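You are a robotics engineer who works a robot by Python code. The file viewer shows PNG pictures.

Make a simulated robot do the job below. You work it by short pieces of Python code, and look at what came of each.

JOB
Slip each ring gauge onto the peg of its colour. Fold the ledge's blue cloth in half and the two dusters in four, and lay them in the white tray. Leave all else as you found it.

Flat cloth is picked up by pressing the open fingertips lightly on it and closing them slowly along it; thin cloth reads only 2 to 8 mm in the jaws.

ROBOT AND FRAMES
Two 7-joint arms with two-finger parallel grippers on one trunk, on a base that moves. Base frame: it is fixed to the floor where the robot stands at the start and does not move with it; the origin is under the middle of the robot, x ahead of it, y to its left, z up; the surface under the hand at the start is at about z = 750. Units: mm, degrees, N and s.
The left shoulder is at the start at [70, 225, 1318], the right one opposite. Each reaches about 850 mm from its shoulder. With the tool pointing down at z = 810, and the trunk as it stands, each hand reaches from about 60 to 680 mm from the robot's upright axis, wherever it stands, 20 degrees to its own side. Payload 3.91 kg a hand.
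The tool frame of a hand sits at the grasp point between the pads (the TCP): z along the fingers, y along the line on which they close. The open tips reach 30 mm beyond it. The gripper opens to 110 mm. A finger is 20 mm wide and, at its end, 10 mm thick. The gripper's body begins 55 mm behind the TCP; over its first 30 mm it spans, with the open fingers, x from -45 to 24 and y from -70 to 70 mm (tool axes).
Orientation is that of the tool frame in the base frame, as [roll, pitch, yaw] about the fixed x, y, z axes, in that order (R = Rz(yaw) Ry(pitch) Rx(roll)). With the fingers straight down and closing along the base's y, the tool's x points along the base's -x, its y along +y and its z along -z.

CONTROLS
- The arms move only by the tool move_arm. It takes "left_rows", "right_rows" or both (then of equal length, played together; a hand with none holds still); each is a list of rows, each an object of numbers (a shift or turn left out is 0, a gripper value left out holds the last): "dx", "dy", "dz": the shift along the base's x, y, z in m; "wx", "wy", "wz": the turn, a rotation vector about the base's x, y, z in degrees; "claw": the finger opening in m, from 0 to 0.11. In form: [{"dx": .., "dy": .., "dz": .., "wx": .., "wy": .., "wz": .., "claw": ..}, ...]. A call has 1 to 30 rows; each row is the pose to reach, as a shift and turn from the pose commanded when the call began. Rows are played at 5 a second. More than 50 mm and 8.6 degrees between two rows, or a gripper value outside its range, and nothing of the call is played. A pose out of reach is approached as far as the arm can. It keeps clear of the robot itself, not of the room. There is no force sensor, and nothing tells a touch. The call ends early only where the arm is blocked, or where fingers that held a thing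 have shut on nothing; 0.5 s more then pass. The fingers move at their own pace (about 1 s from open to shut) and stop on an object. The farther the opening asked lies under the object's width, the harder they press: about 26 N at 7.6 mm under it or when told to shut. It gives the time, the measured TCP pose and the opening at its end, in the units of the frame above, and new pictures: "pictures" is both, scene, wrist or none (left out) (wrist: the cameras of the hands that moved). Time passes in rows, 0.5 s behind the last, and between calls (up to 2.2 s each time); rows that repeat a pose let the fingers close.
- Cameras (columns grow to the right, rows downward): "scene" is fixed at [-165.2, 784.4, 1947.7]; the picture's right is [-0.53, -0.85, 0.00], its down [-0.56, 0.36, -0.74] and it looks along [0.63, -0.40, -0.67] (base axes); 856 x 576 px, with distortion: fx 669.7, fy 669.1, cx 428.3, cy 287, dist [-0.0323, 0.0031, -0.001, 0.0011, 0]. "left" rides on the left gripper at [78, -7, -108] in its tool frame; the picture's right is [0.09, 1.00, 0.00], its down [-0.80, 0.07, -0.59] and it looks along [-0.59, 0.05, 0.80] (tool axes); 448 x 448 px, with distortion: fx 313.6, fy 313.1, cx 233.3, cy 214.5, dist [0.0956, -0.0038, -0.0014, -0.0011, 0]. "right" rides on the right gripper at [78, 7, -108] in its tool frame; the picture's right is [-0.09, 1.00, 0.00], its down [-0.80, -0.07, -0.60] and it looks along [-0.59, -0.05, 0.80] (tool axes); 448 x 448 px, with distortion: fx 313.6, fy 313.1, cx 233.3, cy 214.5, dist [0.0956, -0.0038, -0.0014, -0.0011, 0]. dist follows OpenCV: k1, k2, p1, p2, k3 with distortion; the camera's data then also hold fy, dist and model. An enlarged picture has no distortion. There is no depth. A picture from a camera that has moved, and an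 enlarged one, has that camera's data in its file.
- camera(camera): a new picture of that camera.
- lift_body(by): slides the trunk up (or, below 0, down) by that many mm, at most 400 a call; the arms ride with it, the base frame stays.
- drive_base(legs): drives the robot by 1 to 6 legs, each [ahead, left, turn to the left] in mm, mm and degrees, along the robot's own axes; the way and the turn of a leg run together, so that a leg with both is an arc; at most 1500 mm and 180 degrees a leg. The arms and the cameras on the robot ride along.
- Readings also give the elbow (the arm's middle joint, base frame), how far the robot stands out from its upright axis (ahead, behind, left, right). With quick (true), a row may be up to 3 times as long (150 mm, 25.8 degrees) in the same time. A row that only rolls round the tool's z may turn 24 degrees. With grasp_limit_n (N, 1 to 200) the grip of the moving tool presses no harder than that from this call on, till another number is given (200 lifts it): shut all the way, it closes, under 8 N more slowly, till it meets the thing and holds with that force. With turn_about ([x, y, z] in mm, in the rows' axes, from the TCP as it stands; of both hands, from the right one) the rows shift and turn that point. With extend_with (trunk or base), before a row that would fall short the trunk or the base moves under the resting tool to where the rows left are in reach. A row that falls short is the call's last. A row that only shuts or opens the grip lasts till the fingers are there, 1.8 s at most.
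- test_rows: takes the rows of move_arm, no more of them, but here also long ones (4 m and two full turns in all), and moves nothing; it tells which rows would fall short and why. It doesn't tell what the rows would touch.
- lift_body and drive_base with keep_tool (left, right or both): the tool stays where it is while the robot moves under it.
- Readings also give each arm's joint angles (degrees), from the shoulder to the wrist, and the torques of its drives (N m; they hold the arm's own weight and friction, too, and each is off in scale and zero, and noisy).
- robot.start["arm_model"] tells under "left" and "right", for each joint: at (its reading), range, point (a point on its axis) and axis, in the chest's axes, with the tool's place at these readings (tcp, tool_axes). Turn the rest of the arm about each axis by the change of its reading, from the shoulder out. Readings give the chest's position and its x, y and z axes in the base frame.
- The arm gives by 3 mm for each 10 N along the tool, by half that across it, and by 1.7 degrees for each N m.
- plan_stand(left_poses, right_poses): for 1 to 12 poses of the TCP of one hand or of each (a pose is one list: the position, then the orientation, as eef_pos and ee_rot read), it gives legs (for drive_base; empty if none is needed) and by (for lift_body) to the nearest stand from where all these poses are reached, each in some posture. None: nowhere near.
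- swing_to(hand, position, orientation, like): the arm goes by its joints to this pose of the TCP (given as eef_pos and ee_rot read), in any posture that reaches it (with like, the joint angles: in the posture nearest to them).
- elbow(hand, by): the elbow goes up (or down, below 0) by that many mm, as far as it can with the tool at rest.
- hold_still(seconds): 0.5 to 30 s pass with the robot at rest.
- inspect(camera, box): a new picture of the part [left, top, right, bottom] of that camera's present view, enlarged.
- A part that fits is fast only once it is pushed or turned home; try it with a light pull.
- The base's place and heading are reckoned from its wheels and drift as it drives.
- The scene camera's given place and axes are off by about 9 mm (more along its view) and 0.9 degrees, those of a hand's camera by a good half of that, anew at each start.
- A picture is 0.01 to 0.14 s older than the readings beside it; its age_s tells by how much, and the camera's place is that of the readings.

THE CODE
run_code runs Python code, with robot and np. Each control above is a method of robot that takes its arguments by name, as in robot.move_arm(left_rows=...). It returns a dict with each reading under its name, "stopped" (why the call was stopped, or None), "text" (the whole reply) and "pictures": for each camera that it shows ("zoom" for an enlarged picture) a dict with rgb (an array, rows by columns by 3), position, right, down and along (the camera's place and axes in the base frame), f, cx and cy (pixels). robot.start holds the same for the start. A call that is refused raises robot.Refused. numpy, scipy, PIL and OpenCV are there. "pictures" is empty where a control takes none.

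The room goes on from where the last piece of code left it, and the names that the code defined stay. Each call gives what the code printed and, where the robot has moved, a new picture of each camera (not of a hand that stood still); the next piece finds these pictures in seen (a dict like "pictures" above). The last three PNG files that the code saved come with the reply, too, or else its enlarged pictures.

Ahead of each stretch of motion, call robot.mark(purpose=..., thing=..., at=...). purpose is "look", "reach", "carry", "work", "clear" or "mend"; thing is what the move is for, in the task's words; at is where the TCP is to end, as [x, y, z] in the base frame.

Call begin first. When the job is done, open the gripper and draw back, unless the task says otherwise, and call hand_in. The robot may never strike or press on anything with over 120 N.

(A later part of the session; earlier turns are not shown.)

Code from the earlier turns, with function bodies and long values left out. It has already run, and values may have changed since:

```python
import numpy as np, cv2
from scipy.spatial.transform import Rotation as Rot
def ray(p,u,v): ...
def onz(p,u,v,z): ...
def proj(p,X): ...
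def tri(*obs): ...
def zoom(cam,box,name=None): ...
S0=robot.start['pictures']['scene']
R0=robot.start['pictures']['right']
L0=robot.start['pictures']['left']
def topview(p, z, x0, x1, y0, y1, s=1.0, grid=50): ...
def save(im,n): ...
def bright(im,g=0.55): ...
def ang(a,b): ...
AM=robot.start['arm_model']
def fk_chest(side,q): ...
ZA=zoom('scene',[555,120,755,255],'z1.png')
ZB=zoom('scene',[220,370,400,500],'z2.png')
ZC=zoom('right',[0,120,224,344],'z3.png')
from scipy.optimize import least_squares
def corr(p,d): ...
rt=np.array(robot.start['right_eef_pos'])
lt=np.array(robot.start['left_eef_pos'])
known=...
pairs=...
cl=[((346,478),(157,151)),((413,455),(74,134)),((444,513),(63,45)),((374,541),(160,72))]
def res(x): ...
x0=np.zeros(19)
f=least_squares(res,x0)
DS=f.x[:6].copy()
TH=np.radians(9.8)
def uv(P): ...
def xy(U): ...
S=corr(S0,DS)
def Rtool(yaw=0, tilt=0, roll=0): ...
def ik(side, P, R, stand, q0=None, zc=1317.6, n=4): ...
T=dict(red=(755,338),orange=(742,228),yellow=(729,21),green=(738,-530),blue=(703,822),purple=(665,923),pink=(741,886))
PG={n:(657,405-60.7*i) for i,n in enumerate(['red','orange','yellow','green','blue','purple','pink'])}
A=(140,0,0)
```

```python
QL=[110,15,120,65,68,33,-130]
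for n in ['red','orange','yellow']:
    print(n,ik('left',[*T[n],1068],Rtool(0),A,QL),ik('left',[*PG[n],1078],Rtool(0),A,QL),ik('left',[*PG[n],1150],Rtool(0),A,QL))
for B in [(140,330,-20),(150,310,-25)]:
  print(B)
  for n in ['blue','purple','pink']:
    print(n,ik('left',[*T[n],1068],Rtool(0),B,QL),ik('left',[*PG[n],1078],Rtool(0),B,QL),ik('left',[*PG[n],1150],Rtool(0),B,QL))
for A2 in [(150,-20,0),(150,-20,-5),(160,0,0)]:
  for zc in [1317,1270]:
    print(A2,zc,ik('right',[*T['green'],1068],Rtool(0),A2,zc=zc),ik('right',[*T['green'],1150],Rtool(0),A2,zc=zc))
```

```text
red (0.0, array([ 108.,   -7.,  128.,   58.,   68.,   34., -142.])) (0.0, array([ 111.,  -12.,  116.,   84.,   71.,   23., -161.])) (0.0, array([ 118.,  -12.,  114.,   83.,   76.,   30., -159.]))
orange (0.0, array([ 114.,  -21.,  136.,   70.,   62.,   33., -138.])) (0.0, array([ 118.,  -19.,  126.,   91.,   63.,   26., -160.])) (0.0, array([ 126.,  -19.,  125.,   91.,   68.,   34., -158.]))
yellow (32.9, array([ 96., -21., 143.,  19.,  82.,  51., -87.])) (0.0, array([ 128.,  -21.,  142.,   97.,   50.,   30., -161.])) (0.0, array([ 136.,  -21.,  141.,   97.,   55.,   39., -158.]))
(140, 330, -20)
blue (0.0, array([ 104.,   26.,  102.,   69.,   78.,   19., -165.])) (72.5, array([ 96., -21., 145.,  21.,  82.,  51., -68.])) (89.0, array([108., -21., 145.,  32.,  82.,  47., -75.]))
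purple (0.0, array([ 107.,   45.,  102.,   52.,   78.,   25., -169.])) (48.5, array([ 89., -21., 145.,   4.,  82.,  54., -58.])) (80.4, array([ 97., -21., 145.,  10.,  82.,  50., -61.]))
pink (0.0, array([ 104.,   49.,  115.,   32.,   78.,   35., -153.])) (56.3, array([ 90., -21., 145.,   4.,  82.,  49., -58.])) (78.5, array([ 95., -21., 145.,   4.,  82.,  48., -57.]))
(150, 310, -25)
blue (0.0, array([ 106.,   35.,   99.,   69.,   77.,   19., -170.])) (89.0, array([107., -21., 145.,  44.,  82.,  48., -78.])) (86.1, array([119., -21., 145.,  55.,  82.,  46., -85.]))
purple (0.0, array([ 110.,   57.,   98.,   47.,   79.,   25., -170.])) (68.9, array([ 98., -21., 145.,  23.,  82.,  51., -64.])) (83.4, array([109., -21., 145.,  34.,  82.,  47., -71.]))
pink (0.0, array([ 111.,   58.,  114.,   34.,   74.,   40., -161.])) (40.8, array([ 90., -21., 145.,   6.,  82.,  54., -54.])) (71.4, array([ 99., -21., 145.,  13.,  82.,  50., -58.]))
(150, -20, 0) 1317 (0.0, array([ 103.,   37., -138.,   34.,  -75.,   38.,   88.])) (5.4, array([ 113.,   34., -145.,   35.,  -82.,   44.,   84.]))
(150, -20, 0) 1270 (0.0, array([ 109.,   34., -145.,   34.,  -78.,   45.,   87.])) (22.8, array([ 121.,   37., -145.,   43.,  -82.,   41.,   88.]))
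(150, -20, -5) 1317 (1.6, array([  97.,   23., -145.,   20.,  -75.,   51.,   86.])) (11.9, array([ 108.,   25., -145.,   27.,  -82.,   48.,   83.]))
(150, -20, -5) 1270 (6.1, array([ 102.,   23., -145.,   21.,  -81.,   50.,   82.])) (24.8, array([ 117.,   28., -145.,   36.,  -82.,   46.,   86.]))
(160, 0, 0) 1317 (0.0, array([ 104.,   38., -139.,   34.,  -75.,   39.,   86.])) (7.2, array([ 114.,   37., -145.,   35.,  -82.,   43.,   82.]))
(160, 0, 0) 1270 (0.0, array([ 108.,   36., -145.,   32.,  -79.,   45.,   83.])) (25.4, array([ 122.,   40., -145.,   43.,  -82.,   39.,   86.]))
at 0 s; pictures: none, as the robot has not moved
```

```python
from scipy.spatial.transform import Slerp
ST=dict(robot.start)
def upd(r):
    for k,v in r.items():
        if k not in('pictures','text'): ST[k]=v
    return r
def pos(h): return np.array(ST[h+'_eef_pos'],float)
def rot(h): return Rot.from_euler('xyz',ST[h+'_ee_rot'],degrees=True).as_matrix()
def eul(R): return Rot.from_matrix(R).as_euler('xyz',degrees=True).tolist()
def RB(yaw=0,tilt=0,roll=0): return Rtool(yaw-9.8,tilt,roll)
def show(r=None):
    for h in['left','right']:
        print(h,'uvz',uv(pos(h)),'rpy',np.array(ST[h+'_ee_rot']),'w',ST[h+'_gripper_width'],'q',np.array(ST[h+'_joint angles']).round(0),'el',uv(ST[h+'_elbow']).round(0))
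    b=ST['robot x, y, heading'];print('t',ST['t'],'base uv',uv(b[:2]),round(b[2]+9.8,1),'chest z',ST['chest position'][2],'stopped',ST.get('stopped'))
def path(h,wps,v=45,w=7.5,rnd=30,vend=None,n=None,acc=18):
    # wps: list of (P in base frame, R or None, claw mm or None); returns list of (P,R,claw)
    P=[pos(h)];R=[rot(h)];C=[None]
    for p,r_,c in wps:
        P.append(np.array(p,float));R.append(R[-1] if r_ is None else r_);C.append(c)
    c0=CL[h];C[0]=c0
    for i in range(1,len(C)):
        if C[i] is None: C[i]=C[i-1]
    L=[max(np.linalg.norm(P[i+1]-P[i]),np.degrees(Rot.from_matrix(R[i+1]@R[i].T).magnitude())*v/w,1e-3) for i in range(len(P)-1)]
    s=np.r_[0,np.cumsum(L)];tot=s[-1];sl=Slerp(s,Rot.from_matrix(np.array(R)));P=np.array(P)
    def lin(t): return np.array([np.interp(t,s,P[:,k]) for k in range(3)])
    def at(t):
        for i in range(1,len(s)-1):
            d=min(rnd,L[i-1]/2,L[i]/2)
            if d>0.5 and abs(t-s[i])<d:
                a=(t-s[i]+d)/(2*d);return (1-a)**2*lin(s[i]-d)+2*a*(1-a)*P[i]+a*a*lin(s[i]+d)
        return lin(t)
    ve=min(v,10) if vend is None else vend
    ss=np.linspace(0,tot,400);vel=np.minimum(v,np.minimum(np.sqrt(min(v,14)**2+2*acc*ss),np.sqrt(ve**2+2*acc*0.5*(tot-ss))))
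    tt=np.r_[0,np.cumsum(np.diff(ss)/(0.5*(vel[1:]+vel[:-1])))]
    N=max(1,int(np.ceil(tt[-1]))) if n is None else n
    ts=np.interp(np.linspace(0,tt[-1],N+1)[1:],tt,ss);ts=np.minimum(ts,tot)
    return [(at(t),sl(t).as_matrix(),float(np.interp(t,s,C))) for t in ts]
CL=dict(left=110.,right=110.)
def torows(h,pl):
    p0,R0_=pos(h),rot(h);rows=[];last=CL[h]
    for i,(p,R,c) in enumerate(pl):
        d=(p-p0)/1000;w=Rot.from_matrix(R@R0_.T).as_rotvec(degrees=True)
        row=dict(dx=float(d[0]),dy=float(d[1]),dz=float(d[2]),wx=float(w[0]),wy=float(w[1]),wz=float(w[2]))
        if abs(c-last)>1e-6: row['claw']=float(np.clip(c/1000,0,0.11));last=c
        rows.append(row)
    return rows
def play(pics=None,test=False,quiet=False,**kw):
    pls={h:kw.pop(h) for h in['left','right'] if kw.get(h) is not None}
    N=max(len(p) for p in pls.values())
    args={h+'_rows':torows(h,p+[p[-1]]*(N-len(p))) for h,p in pls.items()}
    if test:
        r=robot.test_rows(**args);print(N,'rows:',r['text']);return r
    if pics: kw['pictures']=pics
    r=upd(robot.move_arm(**args,**kw))
    for h,p in pls.items(): CL[h]=p[-1][2]
    if r['stopped']: print('STOPPED',r['text'])
    if not quiet: show()
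    return r
def drive(u,v,hd=0,**kw):
    b=ST['robot x, y, heading'];t=xy([u,v]);d=t-np.array(b[:2]);dh=hd-9.8-b[2];m=np.radians(b[2]+dh/2)
    k=1 if abs(dh)<0.1 else np.radians(dh/2)/np.sin(np.radians(dh/2))
    leg=[float(k*(d[0]*np.cos(m)+d[1]*np.sin(m))),float(k*(-d[0]*np.sin(m)+d[1]*np.cos(m))),float(dh)]
    r=upd(robot.drive_base(legs=[leg],**kw))
    if r['stopped']: print('STOPPED',r['text'])
    show();return r
def mark(p,t,at): robot.mark(purpose=p,thing=t,at=[float(a) for a in at])
print(ik('left',[455,345,1180],Rtool(0),(0,0,0),QL))
mark('reach','red ring gauge',xy([605,335,1180]))
r=upd(robot.swing_to(hand='left',position=[455,345,1180],orientation=eul(Rtool(-12)),like=[115,12,105,85,78,30,-160]));show()
r=drive(150,-10,0);print(r['text'])
```

```text
(1.1, array([ 140.,  -21.,  129.,  107.,   60.,   39., -170.]))
left uvz [ 389.8  417.3 1180.3] rpy [-179.8   -0.1  168.2] w 110.0 q [-25. 132.  26. 107. -71.  34. 120.] el [  97.  464. 1499.]
right uvz [ 518.1  -34.2 1260.8] rpy [-179.9    0.  -179.9] w 110.0 q [ 136.   21. -119.   88.  -84.   42.  148.] el [ 325. -266. 1517.]
t 2.8 base uv [-0.1  1.9] 9.6 chest z 1317.4 stopped None
left uvz [ 608.7  338.5 1179.5] rpy [-179.9   -0.4  159.1] w 110.0 q [-25. 132.  26. 107. -72.  34. 120.] el [ 322.  434. 1498.]
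right uvz [ 664.4 -127.9 1259.3] rpy [-180.    -0.2  170.9] w 110.0 q [ 136.   22. -118.   88.  -84.   42.  148.] el [ 433. -326. 1517.]
t 4.3 base uv [155.6 -11.5] 0.8 chest z 1317.3 stopped None
t: 4.3
left_eef_pos: [657.4, 230.0, 1179.5]
left_ee_rot: [-179.9, -0.4, 159.1]
left_gripper_width: 110.0
left_joint angles: [-24.7, 132.0, 25.8, 107.2, -71.7, 33.8, 119.6]
left_joint torques: [10.34, 7.72, 5.4, -2.49, -0.23, -0.09, 0.08]
left_elbow: [391.0, 373.0, 1498.0]
right_eef_pos: [632.9, -239.1, 1259.3]
right_ee_rot: [-180.0, -0.2, 170.9]
right_gripper_width: 110.0
right_joint angles: [136.3, 21.6, -118.4, 88.5, -83.9, 42.2, 148.2]
right_joint torques: [16.27, -1.72, 6.64, -3.78, -0.31, -0.2, 0.27]
right_elbow: [371.0, -395.0, 1517.0]
trunk travel left (down, up): [-813.0, 127.0]
robot x, y, heading: [151.4, -37.8, -9.0]
stands out: [560.0, 260.0, 520.0, 400.0]
chest position: [161.9, -38.9, 1317.3]
chest axes: [[0.9874, -0.1581, -0.0088], [0.1581, 0.9874, 0.0005], [0.0086, -0.0018, 1.0]]
at 4 s; pictures: scene, right, left
```

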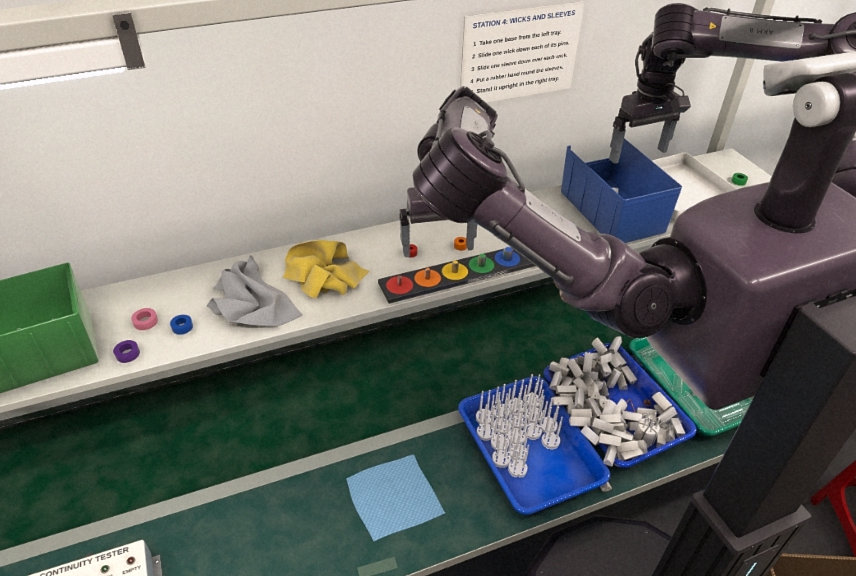

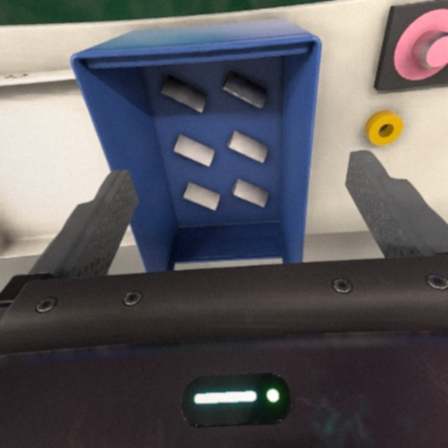

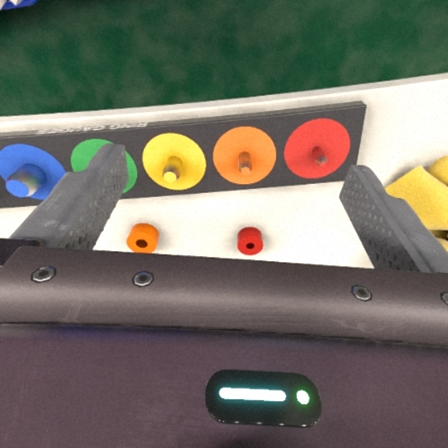

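```python
VIEWS={'left':[], 'right':[]}
def shot(h,box=None,name=None):
    p=robot.camera(camera=h)['pictures'][h] if box is None else zoom(h,box)
    p=dict(p);p['tcp']=pos(h).copy();p['R']=rot(h).copy();p['hand']=h;p['w']=ST[h+'_gripper_width'];p['base']=list(ST['robot x, y, heading'])
    if name: save(p['rgb'],name)
    return p
V1a=shot('left',[120,110,280,270],'z1.png');V1b=shot('left',[205,105,365,265],'z2.png');V1=shot('left')
D0=zoom('scene',[195,225,385,340],'z3.png')
print({k:v for k,v in V1a.items() if k!='rgb'})
play(left=path('left',[(xy([720,338,1130]),RB(0),60),(xy([755,338,1068]),None,None)]),test=True)
play(right=path('right',[(xy([670,-350,1250]),RB(0),None),(xy([690,-500,1150]),None,70),(xy([738,-530,1068]),None,None)]),test=True)
```

```text
{'position': array([ 583.8,  251.8, 1288.3]), 'right': array([ 0.3,  1. , -0. ]), 'down': array([ 0.8, -0.2,  0.6]), 'along': array([ 0.6, -0.2, -0.8]), 'f': 885.0, 'cx': 315.8, 'cy': 291.7, 'age_s': 0.054, 'tcp': array([ 657.4,  230. , 1179.5]), 'R': array([[-0.9,  0.4, -0. ],
       [ 0.4,  0.9,  0. ],
       [ 0. , -0. , -1. ]]), 'hand': 'left', 'w': 110.0, 'base': [151.4, -37.8, -9.0]}
7 rows: every row is in reach
14 rows: every row is in reach
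at 4 s; pictures: scene, z1.png, z2.png, z3.png
```

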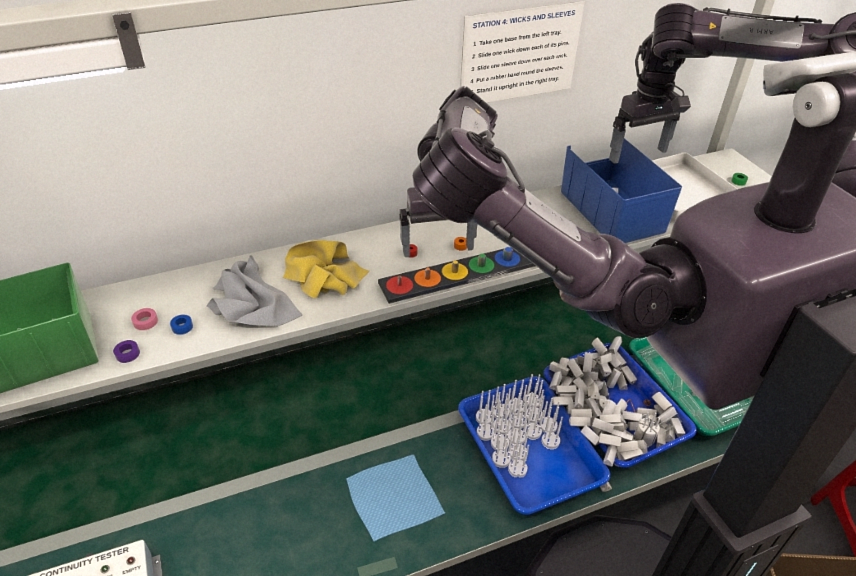

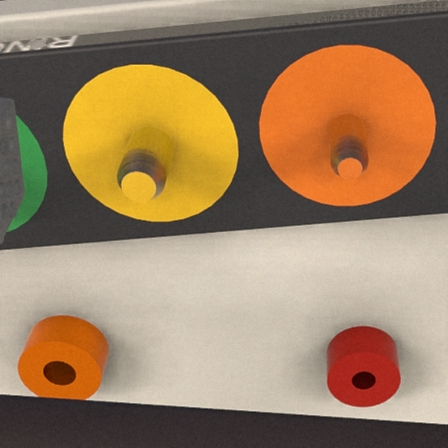

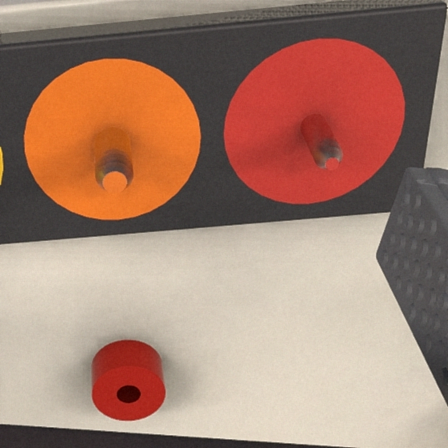

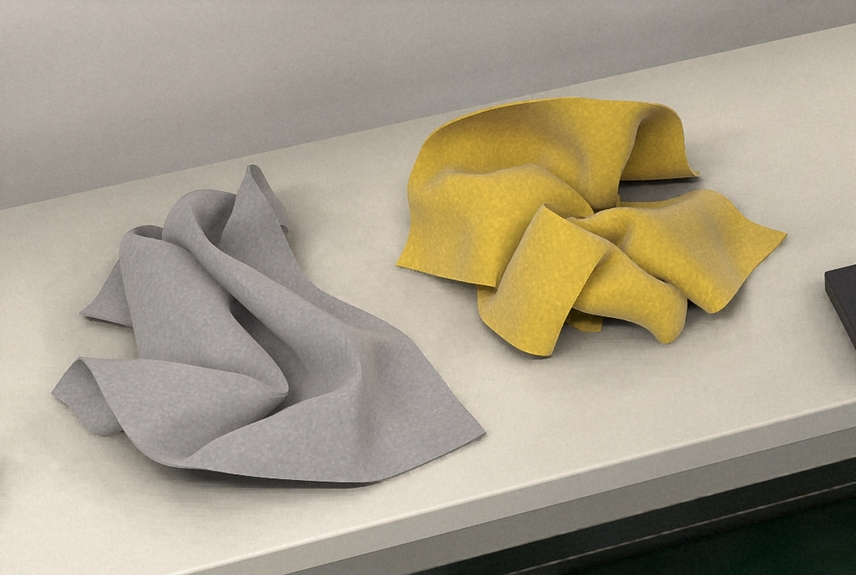

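```python
mark('reach','red ring gauge',xy([755,338,1068]))
r=play(left=path('left',[(xy([705,338,1125]),RB(0),80)]))
V2=shot('left');V2a=shot('left',[110,40,330,260],'z1.png');V2b=shot('left',[200,30,420,250],'z2.png')
```

```text
left uvz [ 701.8  338.8 1126. ] rpy [179.8   0.2 170.4] w 80.5 q [-48. 143.  32.  85. -64.  35. 128.] el [ 412.  391. 1471.]
right uvz [ 660.5 -126.3 1261. ] rpy [-179.9    0.   171. ] w 110.0 q [ 136.   21. -118.   88.  -84.   42.  148.] el [ 434. -325. 1517.]
t 5.8 base uv [155.6 -11.5] 0.8 chest z 1317.3 stopped None
at 6 s; pictures: scene, right, left, z1.png, z2.png
```

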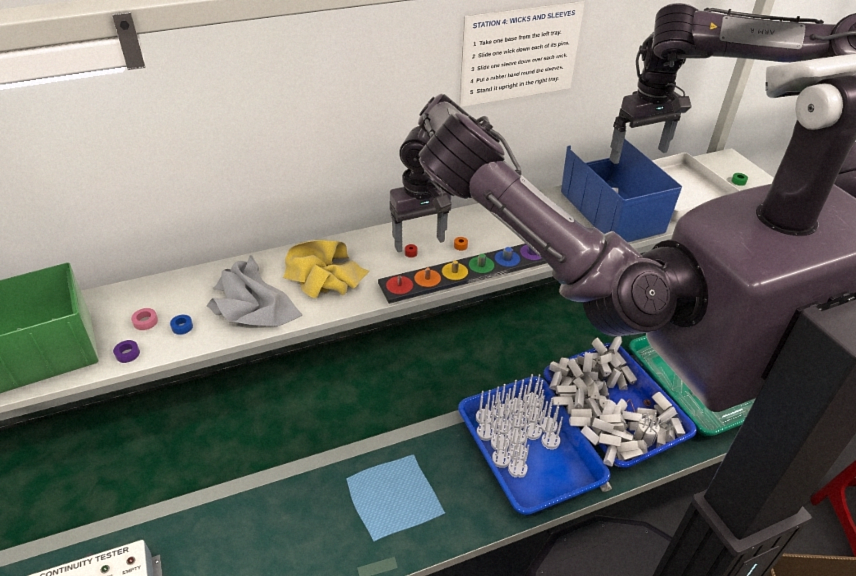

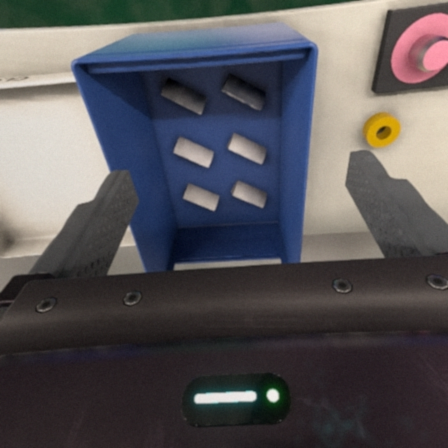

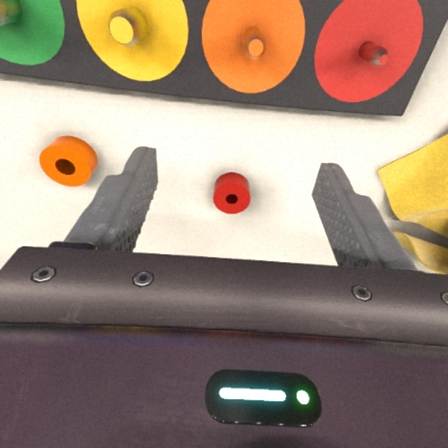

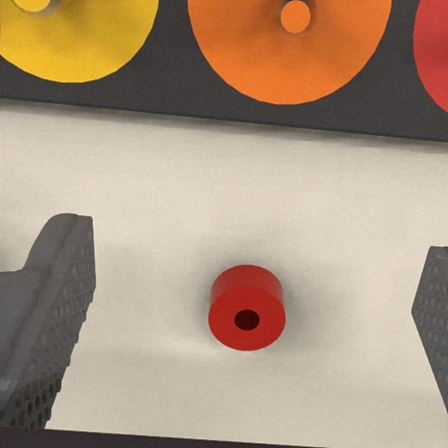

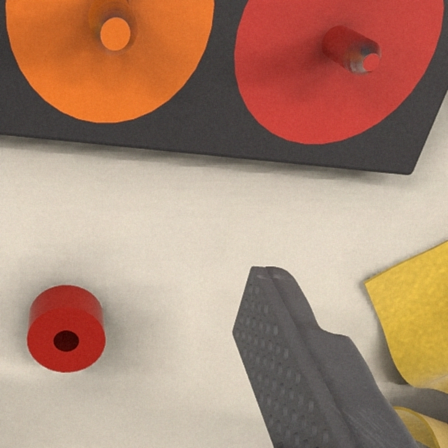

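```python
F1=shot('left',[110,130,190,210]);F2=shot('left',[285,140,365,220])
def big(im,k=2): return cv2.resize(im,None,fx=k,fy=k,interpolation=cv2.INTER_CUBIC)
save(np.hstack([F1['rgb'],F2['rgb']]),'z1.png')
V2r=shot('left',[192,153,272,233]);V2o=shot('left',[28,120,108,200])
save(np.hstack([V2r['rgb'],V2o['rgb']]),'z2.png')
V2p=[shot('left',[70,0,200,110]),shot('left',[190,0,315,110]),shot('left',[305,0,430,110])]
save(np.hstack([v['rgb'] for v in V2p]),'z3.png')
```

```text
at 6 s; pictures: z1.png, z2.png, z3.png
```

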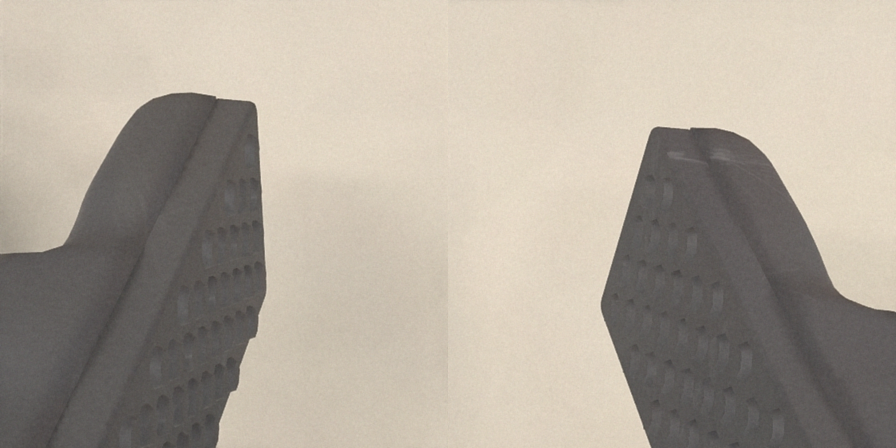

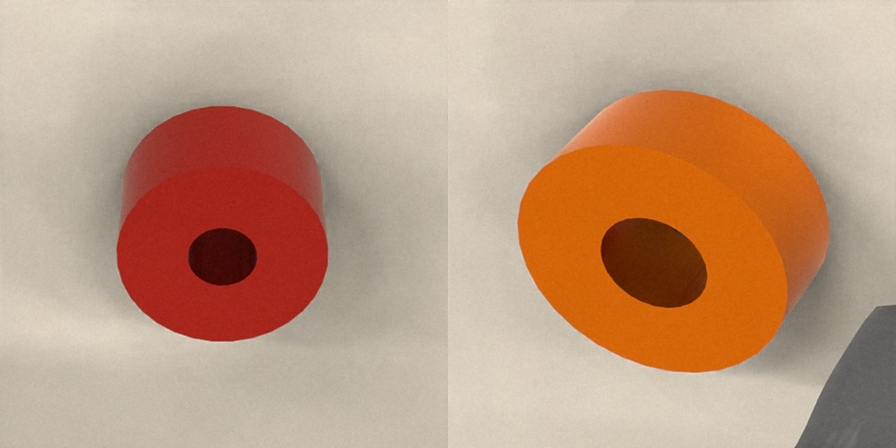

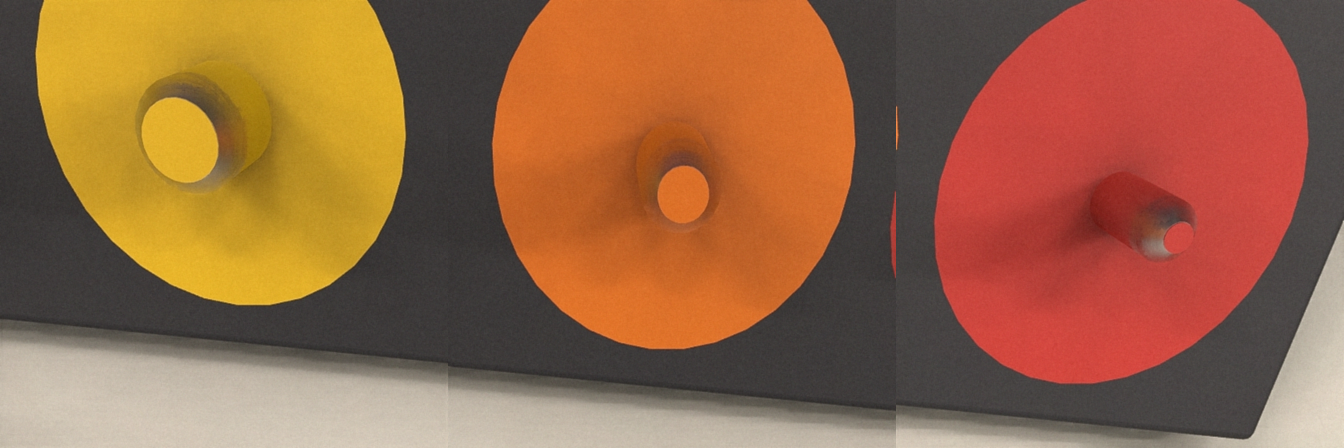

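```python
from scipy.ndimage import map_coordinates, gaussian_filter
CAL={'left':np.zeros(6),'right':np.zeros(6)}
def cc(p,d=None,dp=None):
    # corrected camera; d in tool frame
    if 'hand' not in p: return corr(p,DS)
    d=CAL[p['hand']] if d is None else d
    R=p['R'];e=np.r_[R@d[:3],R@d[3:]]
    if dp is not None: e=e+dp
    return corr(p,e)
def pj(p,X):
    X=np.atleast_2d(X)-p['position'];z=X@p['along'];x=X@p['right']/z;y=X@p['down']/z
    if 'dist' in p:
        k1,k2,p1,p2,k3=p['dist'];r2=x*x+y*y;g=1+k1*r2+k2*r2*r2
        x,y=x*g+2*p1*x*y+p2*(r2+2*x*x),y*g+p1*(r2+2*y*y)+2*p2*x*y
    return np.stack([p['cx']+p['f']*x,p['cy']+p.get('fy',p['f'])*y],1)
def circ(c,r,a): return np.stack([c[0]+r*np.cos(a),c[1]+r*np.sin(a),np.full(len(a),c[2])],1)
def chroma(p):
    if '_ch' not in p:
        im=p['rgb'].astype('f4');p['_ch']=gaussian_filter(im.max(2)-im.min(2),0.8);p['_v']=gaussian_filter(im.max(2),0.8)
    return p['_ch']
def edges(p,cam,c,r,a,kind,win):
    # returns a (kept), edge pts, normals
    ch=chroma(p);V=p['_v'];H,W=ch.shape
    q=pj(cam,circ(c,r,a));t=pj(cam,circ(c,r,a+0.01))-q;n=np.stack([t[:,1],-t[:,0]],1);n/=np.linalg.norm(n,axis=1)[:,None]
    n*=np.sign(np.sum(n*(q-pj(cam,np.array(c))),1))[:,None]
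    s=np.arange(-win-3,win+3.01,0.5);X=q[:,None,:]+n[:,None,:]*s[None,:,None]
    ok=(X[...,0].min(1)>1)&(X[...,0].max(1)<W-2)&(X[...,1].min(1)>1)&(X[...,1].max(1)<H-2)
    pc=map_coordinates(ch,[X[...,1],X[...,0]],order=1);pv=map_coordinates(V,[X[...,1],X[...,0]],order=1)
    if kind=='hole': g=(pv[:,2:]-pv[:,:-2])
    elif kind=='any':
        rgb=np.stack([map_coordinates(gaussian_filter(p['rgb'][...,k].astype('f4'),1.0),[X[...,1],X[...,0]],order=1) for k in range(3)],-1);g=np.linalg.norm(rgb[:,2:]-rgb[:,:-2],axis=2)
    elif kind=='ring':
        rgb=np.stack([map_coordinates(gaussian_filter(p['rgb'][...,k].astype('f4'),0.8),[X[...,1],X[...,0]],order=1) for k in range(3)],-1);g=np.linalg.norm(rgb[:,2:]-rgb[:,:-2],axis=2)*(pc[:,:-2]>pc[:,2:])
    else: g=-(pc[:,2:]-pc[:,:-2])
    sm=s[1:-1];g2=np.where(np.abs(sm)<=win,g,-1e9);i=g2.argmax(1);k=np.arange(len(a))
    y0,y1,y2=g[k,i-1],g[k,i],g[k,i+1];off=np.clip(0.5*(y0-y2)/np.minimum(y0-2*y1+y2,-1e-6),-1,1)*0.5
    ok&=y1>(4 if kind in('hole','any') else 8)
    io=np.minimum(i+7,len(s)-1)
    if kind=='disc': ok&=(pv[k,io]<88)&(pc[k,io]<30)
    if kind=='ring': ok&=(pv[k,io]>110)&(pc[k,io]<50)
    e=q+n*(sm[i]+off)[:,None]
    return a[ok],e[ok],n[ok]
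def arcs(cam,c,r,part):
    a=np.linspace(0,2*np.pi,72,endpoint=False)
    if part=='all': return a
    d=cam['position'][:2]-np.array(c[:2]);D=np.linalg.norm(d);vis=(np.cos(a)*d[0]+np.sin(a)*d[1]-r)/max(D,1)
    return a[vis>0.1] if part=='near' else a[vis<-0.1]
def bundle(obs,par,free,prior={},wins=(12,5,3),posen=(0.3,0.04),extra=None,verbose=True):
    # obs: (pic, view id, fn(par)->(c,r), kind, part); par: dict name->array
    par={k:np.array(v,float).ravel().copy() for k,v in par.items()}
    ids=sorted({o[1] for o in obs}) if posen else []
    for i in ids: par.setdefault('dp%s'%i,np.zeros(6))
    free=list(free)+['dp%s'%i for i in ids];sz=[len(par[k]) for k in free]
    def un(x):
        P=dict(par);j=0
        for k,n in zip(free,sz): P[k]=x[j:j+n];j+=n
        return P
    def camof(o,P): return cc(o[0],P.get('cal'+o[0].get('hand','')),P.get('dp%s'%o[1]))
    x=np.concatenate([par[k] for k in free])
    for win in wins:
        P=un(x);E=[]
        for o in obs:
            cam=camof(o,P);c,r=o[2](P);sc=cam['f']/np.linalg.norm(cam['position']-c)
            E.append(edges(o[0],cam,c,r,arcs(cam,c,r,o[4]),o[3],max(2,win*sc/4))+(sc,))
        def res(x):
            P=un(x);R=[];cams={}
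            for o,(a,e,n,sc) in zip(obs,E):
                if len(a)==0: continue
                if id(o[0]) not in cams: cams[id(o[0])]=camof(o,P)
                c,r=o[2](P);d=np.sum((pj(cams[id(o[0])],circ(c,r,a))-e)*n,1)/sc/0.12
                R.append(np.sign(d)*np.sqrt(2*np.log1p(0.5*d*d))*0.5)
            for i in ids: R.append(P['dp%s'%i]/np.r_[[posen[0]]*3,[posen[1]]*3])
            for k,(m,s) in prior.items(): R.append((P[k]-m)/s)
            if extra: R.append(extra(P))
            return np.concatenate(R)
        f=least_squares(res,x,max_nfev=25);x=f.x
    P=un(x);st=[]
    for o,(a,e,n,sc) in zip(obs,E):
        c,r=o[2](P);d=np.sum((pj(camof(o,P),circ(c,r,a))-e)*n,1)/sc if len(a) else np.array([9.])
        st.append((len(a),round(float(np.median(np.abs(d))),2)))
    if verbose: print('n,med:',st)
    P['_cams']=[camof(o,P) for o in obs]
    return P
def overlay(obs,P,name,cols=4):
    ims={}
    for o,cam in zip(obs,P['_cams']):
        im=ims.setdefault(id(o[0]),o[0]['rgb'].copy());c,r=o[2](P)
        for q in pj(cam,circ(c,r,arcs(cam,c,r,o[4]))):
            if abs(q).max()<5000: cv2.circle(im,(int(round(q[0])),int(round(q[1]))),1,(0,255,255),-1)
    L=[cv2.resize(i,(448,448)) if i.shape[:2]!=(448,448) else i for i in ims.values()]
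    cols=min(cols,len(L));L+=[np.zeros_like(L[0])]*(-len(L)%cols)
    save(np.vstack([np.hstack(L[i:i+cols]) for i in range(0,len(L),cols)]),name)
def disc(n): return lambda P:(np.r_[P['peg'+n],P['zb'][0]],P['rd'][0])
def rtop(n): return lambda P:(np.r_[P['ring'+n],P['zs'][0]+P['h'+n][0]],P['R'+n][0])
def rbot(n): return lambda P:(np.r_[P['ring'+n],P['zs'][0]],P['R'+n][0])
def rhole(n): return lambda P:(np.r_[P['ring'+n],P['zs'][0]+P['h'+n][0]],P['R'+n][1])
def ringobs(p,i,n): return [(p,i,rtop(n),'ring','far'),(p,i,rbot(n),'ring','near'),(p,i,rhole(n),'hole','all')]
# first guesses
g={}
g['ringred']=tri((V1a,363,380),(V2r,222,256));g['ringorange']=tri((V1a,59,373),(V2o,206,262))
g['topyellow']=tri((V1a,137,187),(V2p[0],180,140));g['toporange']=tri((V1a,349,167),(V2p[1],235,194));g['topred']=tri((V1b,331,163),(V2p[2],281,238))
g['discorange']=tri((V1a,347,125),(V2p[1],226,150));g['discred']=tri((V1b,315,121),(V2p[2],222,190));g['discyellow']=tri((V1a,151,143),(V2p[0],228,103))
for k,v in g.items(): print(k,v,uv(v[0]))
FING=[(F1,(256,101),(10,-1)),(F1,(267,297),(-10,-1)),(F2,(205,127),(10,1)),(F2,(152,304),(-10,1))]
for p,q,(x,s) in FING: print(q,pj(p,p['tcp']+p['R']@[x,s*p['w']/2,30]))
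```

```text
ringred (array([ 795. ,  209.9, 1049.1]), [0.6, 0.6]) [ 747.7  342.2 1049.1]
ringorange (array([ 763.9,  103.7, 1045.8]), [0.3, 0.3]) [ 735.1  232.2 1045.8]
topyellow (array([ 688.6,  170.1, 1069.6]), [0.6, 0.6]) [ 649.6  284.8 1069.6]
toporange (array([ 699.2,  229.1, 1069.3]), [0.6, 0.6]) [ 650.   344.8 1069.3]
topred (array([ 709.7,  287.4, 1070.6]), [0.6, 0.6]) [ 650.4  404.  1070.6]
discorange (array([ 697.4,  229.4, 1046.5]), [0.4, 0.4]) [ 648.2  344.8 1046.5]
discred (array([ 708.5,  288.1, 1045.9]), [0.2, 0.2]) [ 649.1  404.5 1045.9]
discyellow (array([ 687. ,  171.3, 1046.2]), [0.6, 0.6]) [ 647.8  285.7 1046.2]
(256, 101) [[214.4 106.4]]
(267, 297) [[230.2 309.4]]
(205, 127) [[178.5 125. ]]
(152, 304) [[126.6 317.3]]
at 6 s; pictures: none, as the robot has not moved
```

```python
par=dict(calleft=np.zeros(6),zb=[1046],zs=[1034],rd=[25],pegred=g['discred'][0][:2],pegorange=g['discorange'][0][:2],pegyellow=g['discyellow'][0][:2],ringred=g['ringred'][0][:2],ringorange=g['ringorange'][0][:2],hred=[14],horange=[14],Rred=[10.3,3.3],Rorange=[13,5.2],fg=[9.5,0,30])
OBS=[(V1a,1,disc('orange'),'disc','all'),(V1a,1,disc('yellow'),'disc','all'),(V1b,1,disc('red'),'disc','all')]+ringobs(V1a,1,'red')+ringobs(V1a,1,'orange')+[(V2p[0],2,disc('yellow'),'disc','all'),(V2p[1],2,disc('orange'),'disc','all'),(V2p[2],2,disc('red'),'disc','all')]+ringobs(V2r,2,'red')+ringobs(V2o,2,'orange')
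def fingres(P,FING=FING):
    R=[]
    for p,q,(x,s) in FING:
        cam=cc(p,P['cal'+p['hand']]);R.append((pj(cam,p['tcp']+p['R']@[np.sign(x)*P['fg'][0],s*(p['w']/2+P['fg'][1]),P['fg'][2]])[0]-q)/cam['f']*155/0.25)
    return np.concatenate(R)
CP=(np.zeros(6),np.r_[3,3,3,.35,.35,.35])
prior=dict(calleft=CP,fg=(np.array([9.7,0,30]),np.array([.5,.3,.5])),hred=(14,3),horange=(14,3))
P=bundle(OBS,par,list(par),prior,wins=(14,8,4,2),extra=fingres)
def pr(P): print({k:np.round(v,2).tolist() for k,v in P.items() if k[0]!='_'})
pr(P);overlay(OBS,P,'z1.png');print(fingres(P))
```

```text
n,med: [(72, 0.03), (72, 0.04), (72, 0.04), (35, 0.05), (32, 0.02), (72, 0.04), (19, 0.05), (32, 0.04), (72, 0.04), (49, 0.05), (55, 0.04), (61, 0.04), (36, 0.03), (31, 0.03), (72, 0.05), (36, 0.02), (31, 0.04), (72, 0.03)]
{'calleft': [0.61, -3.84, -1.75, -0.16, -0.21, -0.35], 'zb': [1047.81], 'zs': [1035.64], 'rd': [26.37], 'pegred': [709.01, 285.08], 'pegorange': [698.62, 226.31], 'pegyellow': [688.25, 167.54], 'ringred': [795.28, 207.71], 'ringorange': [762.48, 102.96], 'hred': [14.95], 'horange': [14.92], 'Rred': [13.34, 4.32], 'Rorange': [14.84, 5.83], 'fg': [9.57, -0.02, 30.05], 'dp1': [0.07, 0.11, 0.04, -0.0, -0.02, 0.01], 'dp2': [-0.07, -0.11, -0.04, 0.0, 0.02, -0.01]}
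[-0.   0.7 -0.1 -0.6 -0.1 -0.9  0.1  0.7]
at 6 s; pictures: z1.png
```

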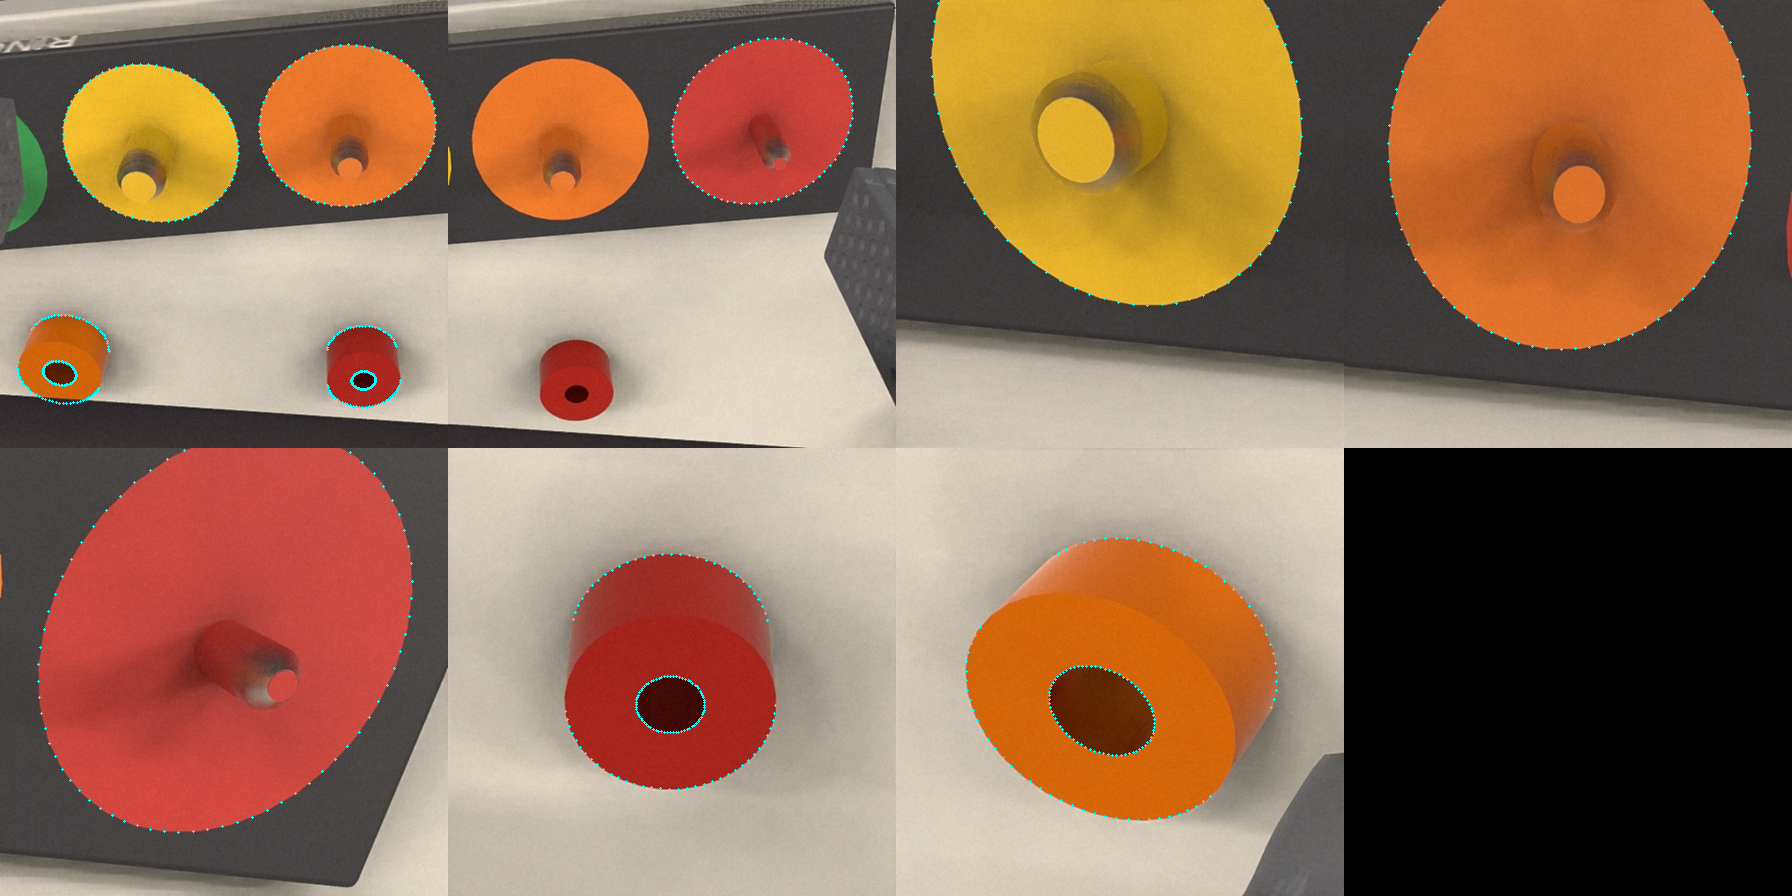

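```python
CAL['left']=P['calleft'].copy();PL=P
ZS=1035.6;ZBD=1047.8
def shut(h,c=0.,lim=None,pics=None):
    kw={h+'_rows':[dict(claw=c/1000)]}
    if lim: kw['grasp_limit_n']=lim
    if pics: kw['pictures']=pics
    r=upd(robot.move_arm(**kw));CL[h]=c;print(h,'width',ST[h+'_gripper_width'],'stopped',r['stopped']);return r
G=np.r_[P['ringred'],ZS+32.5]
mark('reach','red ring gauge',G)
r=play(left=path('left',[(G+[0,0,20],RB(0),50),(G,None,46)],vend=8))
print(G,pos('left'))
V3r=shot('left',[183,130,283,230],'z1.png');V3=shot('left')
```

```text
left uvz [ 748.1  340.6 1067.9] rpy [-179.8    0.1  169.8] w 46.0 q [-66. 146.  44.  67. -67.  30. 120.] el [ 459.  377. 1410.]
right uvz [ 660.6 -126.  1261.2] rpy [-179.9    0.   171. ] w 110.0 q [ 136.   21. -118.   88.  -84.   42.  148.] el [ 434. -325. 1517.]
t 7.1 base uv [155.6 -11.5] 0.8 chest z 1317.7 stopped None
[ 795.3  207.7 1068.1] [ 795.2  208.3 1067.9]
at 7 s; pictures: scene, left, z1.png
```

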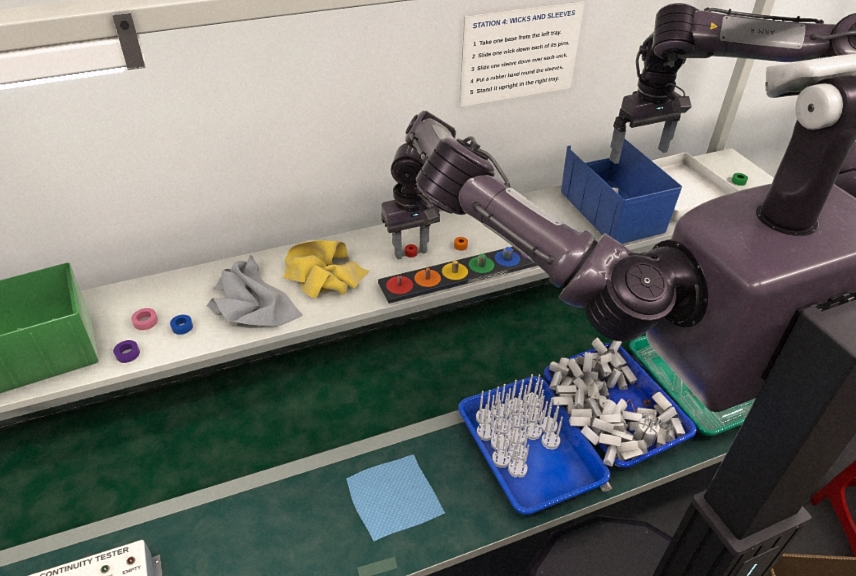

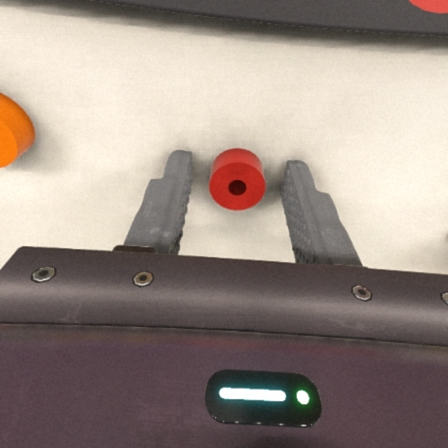

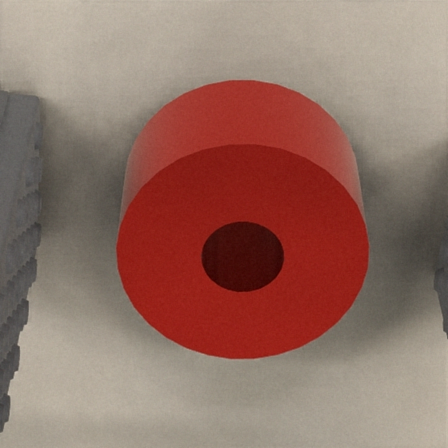

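```python
OBS+=ringobs(V3r,3,'red')
keys=[k for k in PL if k[0]!='_' and not k.startswith('dp')]
PL=bundle(OBS,{k:PL[k] for k in keys},keys,prior,wins=(6,3,2),extra=fingres);pr(PL);CAL['left']=PL['calleft'].copy()
shut('left')
H=np.r_[PL['pegred'],1116]
mark('carry','red ring gauge',np.r_[PL['pegred'],ZBD+32.5])
p0=pos('left')
r=play(left=path('left',[(p0+[-5,3,40],None,None),(H,RB(0),None)],rnd=25))
V4=shot('left');V4r=shot('left',[183,130,283,230]);V4d=shot('left',[150,40,320,210]);V4o=shot('left',[40,40,210,210])
save(np.hstack([V4r['rgb'],V4d['rgb'],V4o['rgb']]),'z1.png')
```

```text
n,med: [(72, 0.04), (72, 0.04), (72, 0.04), (35, 0.06), (32, 0.01), (72, 0.06), (19, 0.05), (32, 0.04), (72, 0.04), (49, 0.05), (55, 0.04), (61, 0.05), (36, 0.04), (31, 0.03), (72, 0.03), (36, 0.02), (31, 0.04), (72, 0.03), (31, 0.01), (28, 0.02), (72, 0.02)]
{'calleft': [0.79, -3.89, -1.67, -0.17, -0.28, -0.36], 'zb': [1047.51], 'zs': [1035.38], 'rd': [26.43], 'pegred': [709.37, 285.15], 'pegorange': [698.96, 226.27], 'pegyellow': [688.59, 167.39], 'ringred': [795.86, 207.65], 'ringorange': [762.98, 102.69], 'hred': [14.97], 'horange': [14.95], 'Rred': [13.37, 4.35], 'Rorange': [14.87, 5.85], 'fg': [9.58, -0.02, 30.04], 'dp1': [0.08, 0.12, 0.09, 0.0, -0.03, 0.01], 'dp2': [0.14, -0.15, 0.04, -0.0, 0.01, -0.01], 'dp3': [-0.22, 0.03, -0.14, 0.0, 0.01, 0.0]}
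left width 26.0 stopped None
left uvz [ 649.7  401.7 1116. ] rpy [179.9   0.1 170.2] w 26.0 q [-42. 128.  31.  91. -71.  27. 119.] el [ 363.  445. 1450.]
right uvz [ 660.7 -125.6 1261. ] rpy [-179.9    0.   171. ] w 110.0 q [ 136.   21. -119.   88.  -84.   42.  148.] el [ 433. -324. 1516.]
t 9.6 base uv [155.6 -11.5] 0.8 chest z 1316.4 stopped None
at 10 s; pictures: scene, left, z1.png
```

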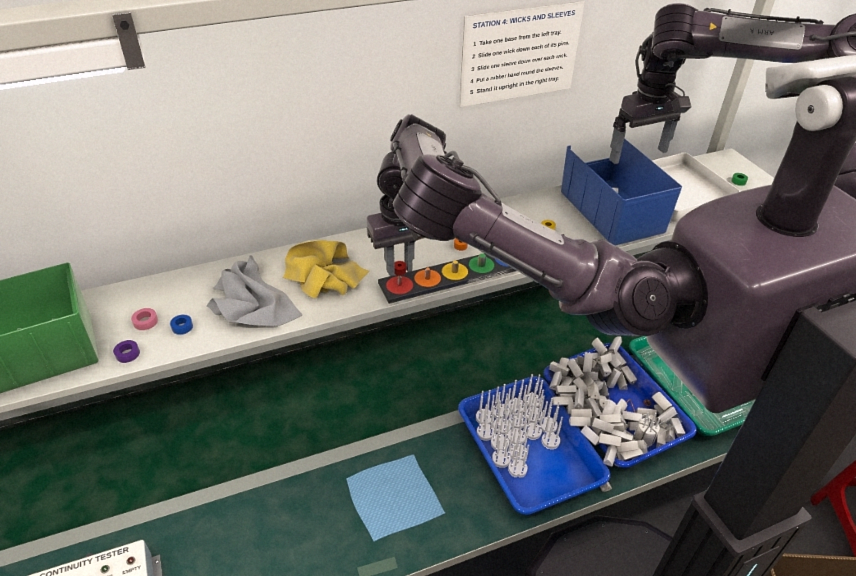

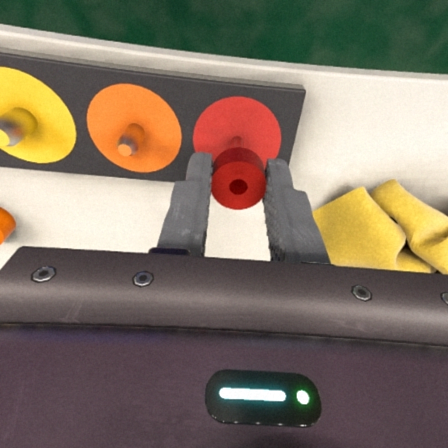

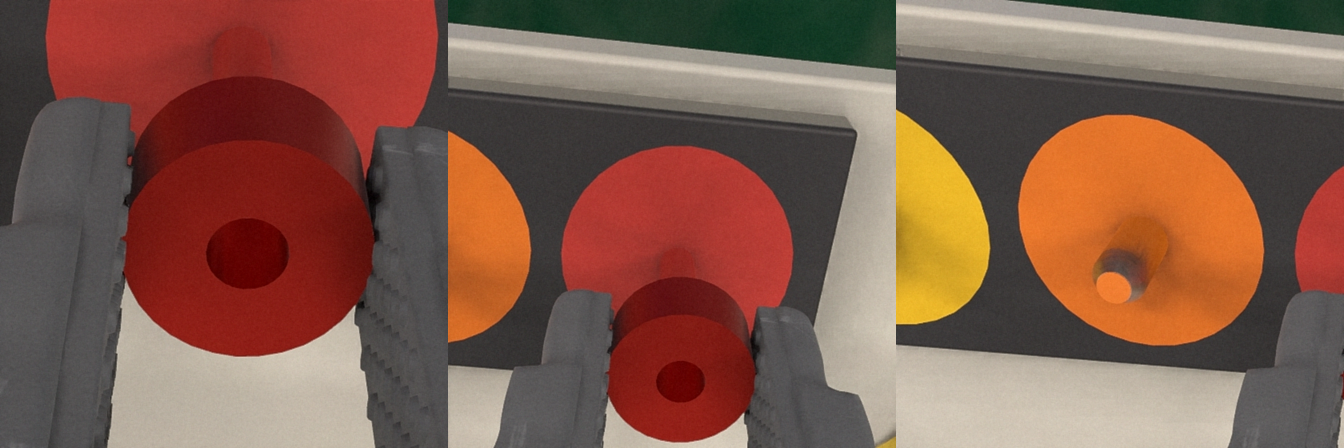

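```python
RAD={n:(13.37+1.5*i,4.35+1.5*i) for i,n in enumerate(['red','orange','yellow','green','blue','purple','pink'])}
ZS=1035.4;ZBD=1047.5;RD=26.43
def inhand(p,n,guess=None):
    c0=p['tcp']+p['R']@[0,0,17.5] if guess is None else guess
    Ro,Ri=RAD[n]
    top=lambda P:(P['c'],Ro);hole=lambda P:(P['c'],Ri);bot=lambda P:(P['c']+np.r_[P['t'],-14.97],Ro)
    obs=[(p,0,top,'any','far'),(p,0,hole,'any','all'),(p,0,bot,'any','near')]
    P=bundle(obs,dict(c=c0,t=[0,0]),['c','t'],dict(c=(c0,1.5),t=(0,0.3)),wins=(9,5,2),posen=None)
    return P,obs
def discfit(pics,g0,z=None,wins=(14,6,2)):
    # pics: list of (pic,name); g0: name->xy
    par={'peg'+n:g0[n] for _,n in pics};par['zb']=[ZBD if z is None else z];par['rd']=[RD]
    obs=[(p,0,disc(n),'disc','all') for p,n in pics]
    P=bundle(obs,par,[k for k in par if k!='rd'],dict(zb=(par['zb'][0],1.0)),wins=wins,posen=None)
    return P,obs
Pi,oi=inhand(V4r,'red');pr(Pi)
PEG={n:PL['peg'+n] for n in['red','orange','yellow']}
Pd,od=discfit([(V4d,'red'),(V4o,'orange')],PEG);pr(Pd)
overlay(oi+od,dict(Pi,**{k:v for k,v in Pd.items() if k!='_cams'},_cams=Pi['_cams']+Pd['_cams']),'z1.png')
print('ring in tool',V4r['R'].T@(Pi['c']-V4r['tcp']),'err',Pd['pegred']-Pi['c'][:2]-Pi['t']/2)
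```

```text
n,med: [(38, 0.03), (72, 0.03), (30, 0.01)]
{'c': [709.03, 285.42, 1098.78], 't': [0.02, 0.08]}
n,med: [(46, 0.03), (72, 0.03)]
{'pegred': [709.46, 285.5], 'pegorange': [699.09, 226.57], 'zb': [1046.89], 'rd': [26.43]}
ring in tool [-0.4  0.2 17.2] err [0.4 0. ]
at 10 s; pictures: z1.png
```

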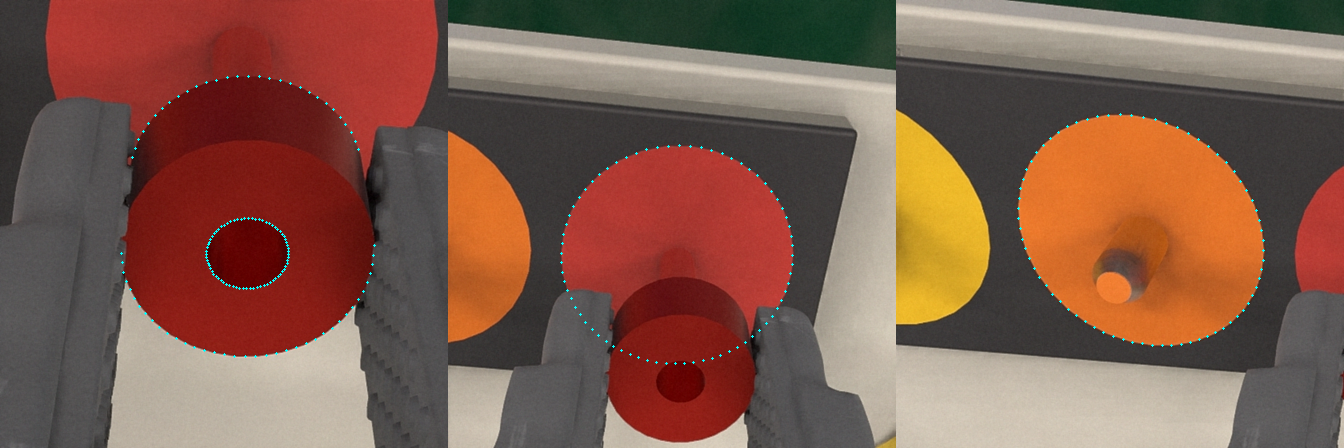

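```python
def insert(h,Pi,Pd,n,gap=0.2):
    e=Pd['peg'+n]-Pi['c'][:2]-Pi['t']/2;dz=Pi['c'][2]-14.97-Pd['zb'][0]-gap
    p0=pos(h);R=rot(h);print('corr',e,'down',dz)
    dtop=Pi['c'][2]-14.97-(Pd['zb'][0]+24)
    zs=[dtop*0.4,dtop-2,dtop+1.5,dtop+5,dtop+10,dtop+16,dz-3,dz]
    pl=[(p0+np.r_[e,-z],R,CL[h]) for z in zs]
    r=play(**{h:pl});print('aim',pl[-1][0],'got',pos(h));return r
r=insert('left',Pi,Pd,'red')
V5=shot('left',[163,100,303,240],'z1.png')
```

```text
corr [0.4 0. ] down 36.71478827464561
left uvz [ 650.3  402.  1079.7] rpy [179.9   0.  170.3] w 26.0 q [-47. 128.  30.  91. -66.  24. 120.] el [ 371.  448. 1436.]
right uvz [ 660.5 -126.1 1261. ] rpy [-179.9    0.   171. ] w 110.0 q [ 136.   21. -119.   88.  -84.   42.  148.] el [ 433. -324. 1516.]
t 11.5 base uv [155.6 -11.5] 0.8 chest z 1316.5 stopped None
aim [ 709.   285.3 1079.3] got [ 709.2  285.5 1079.7]
at 12 s; pictures: scene, left, z1.png
```

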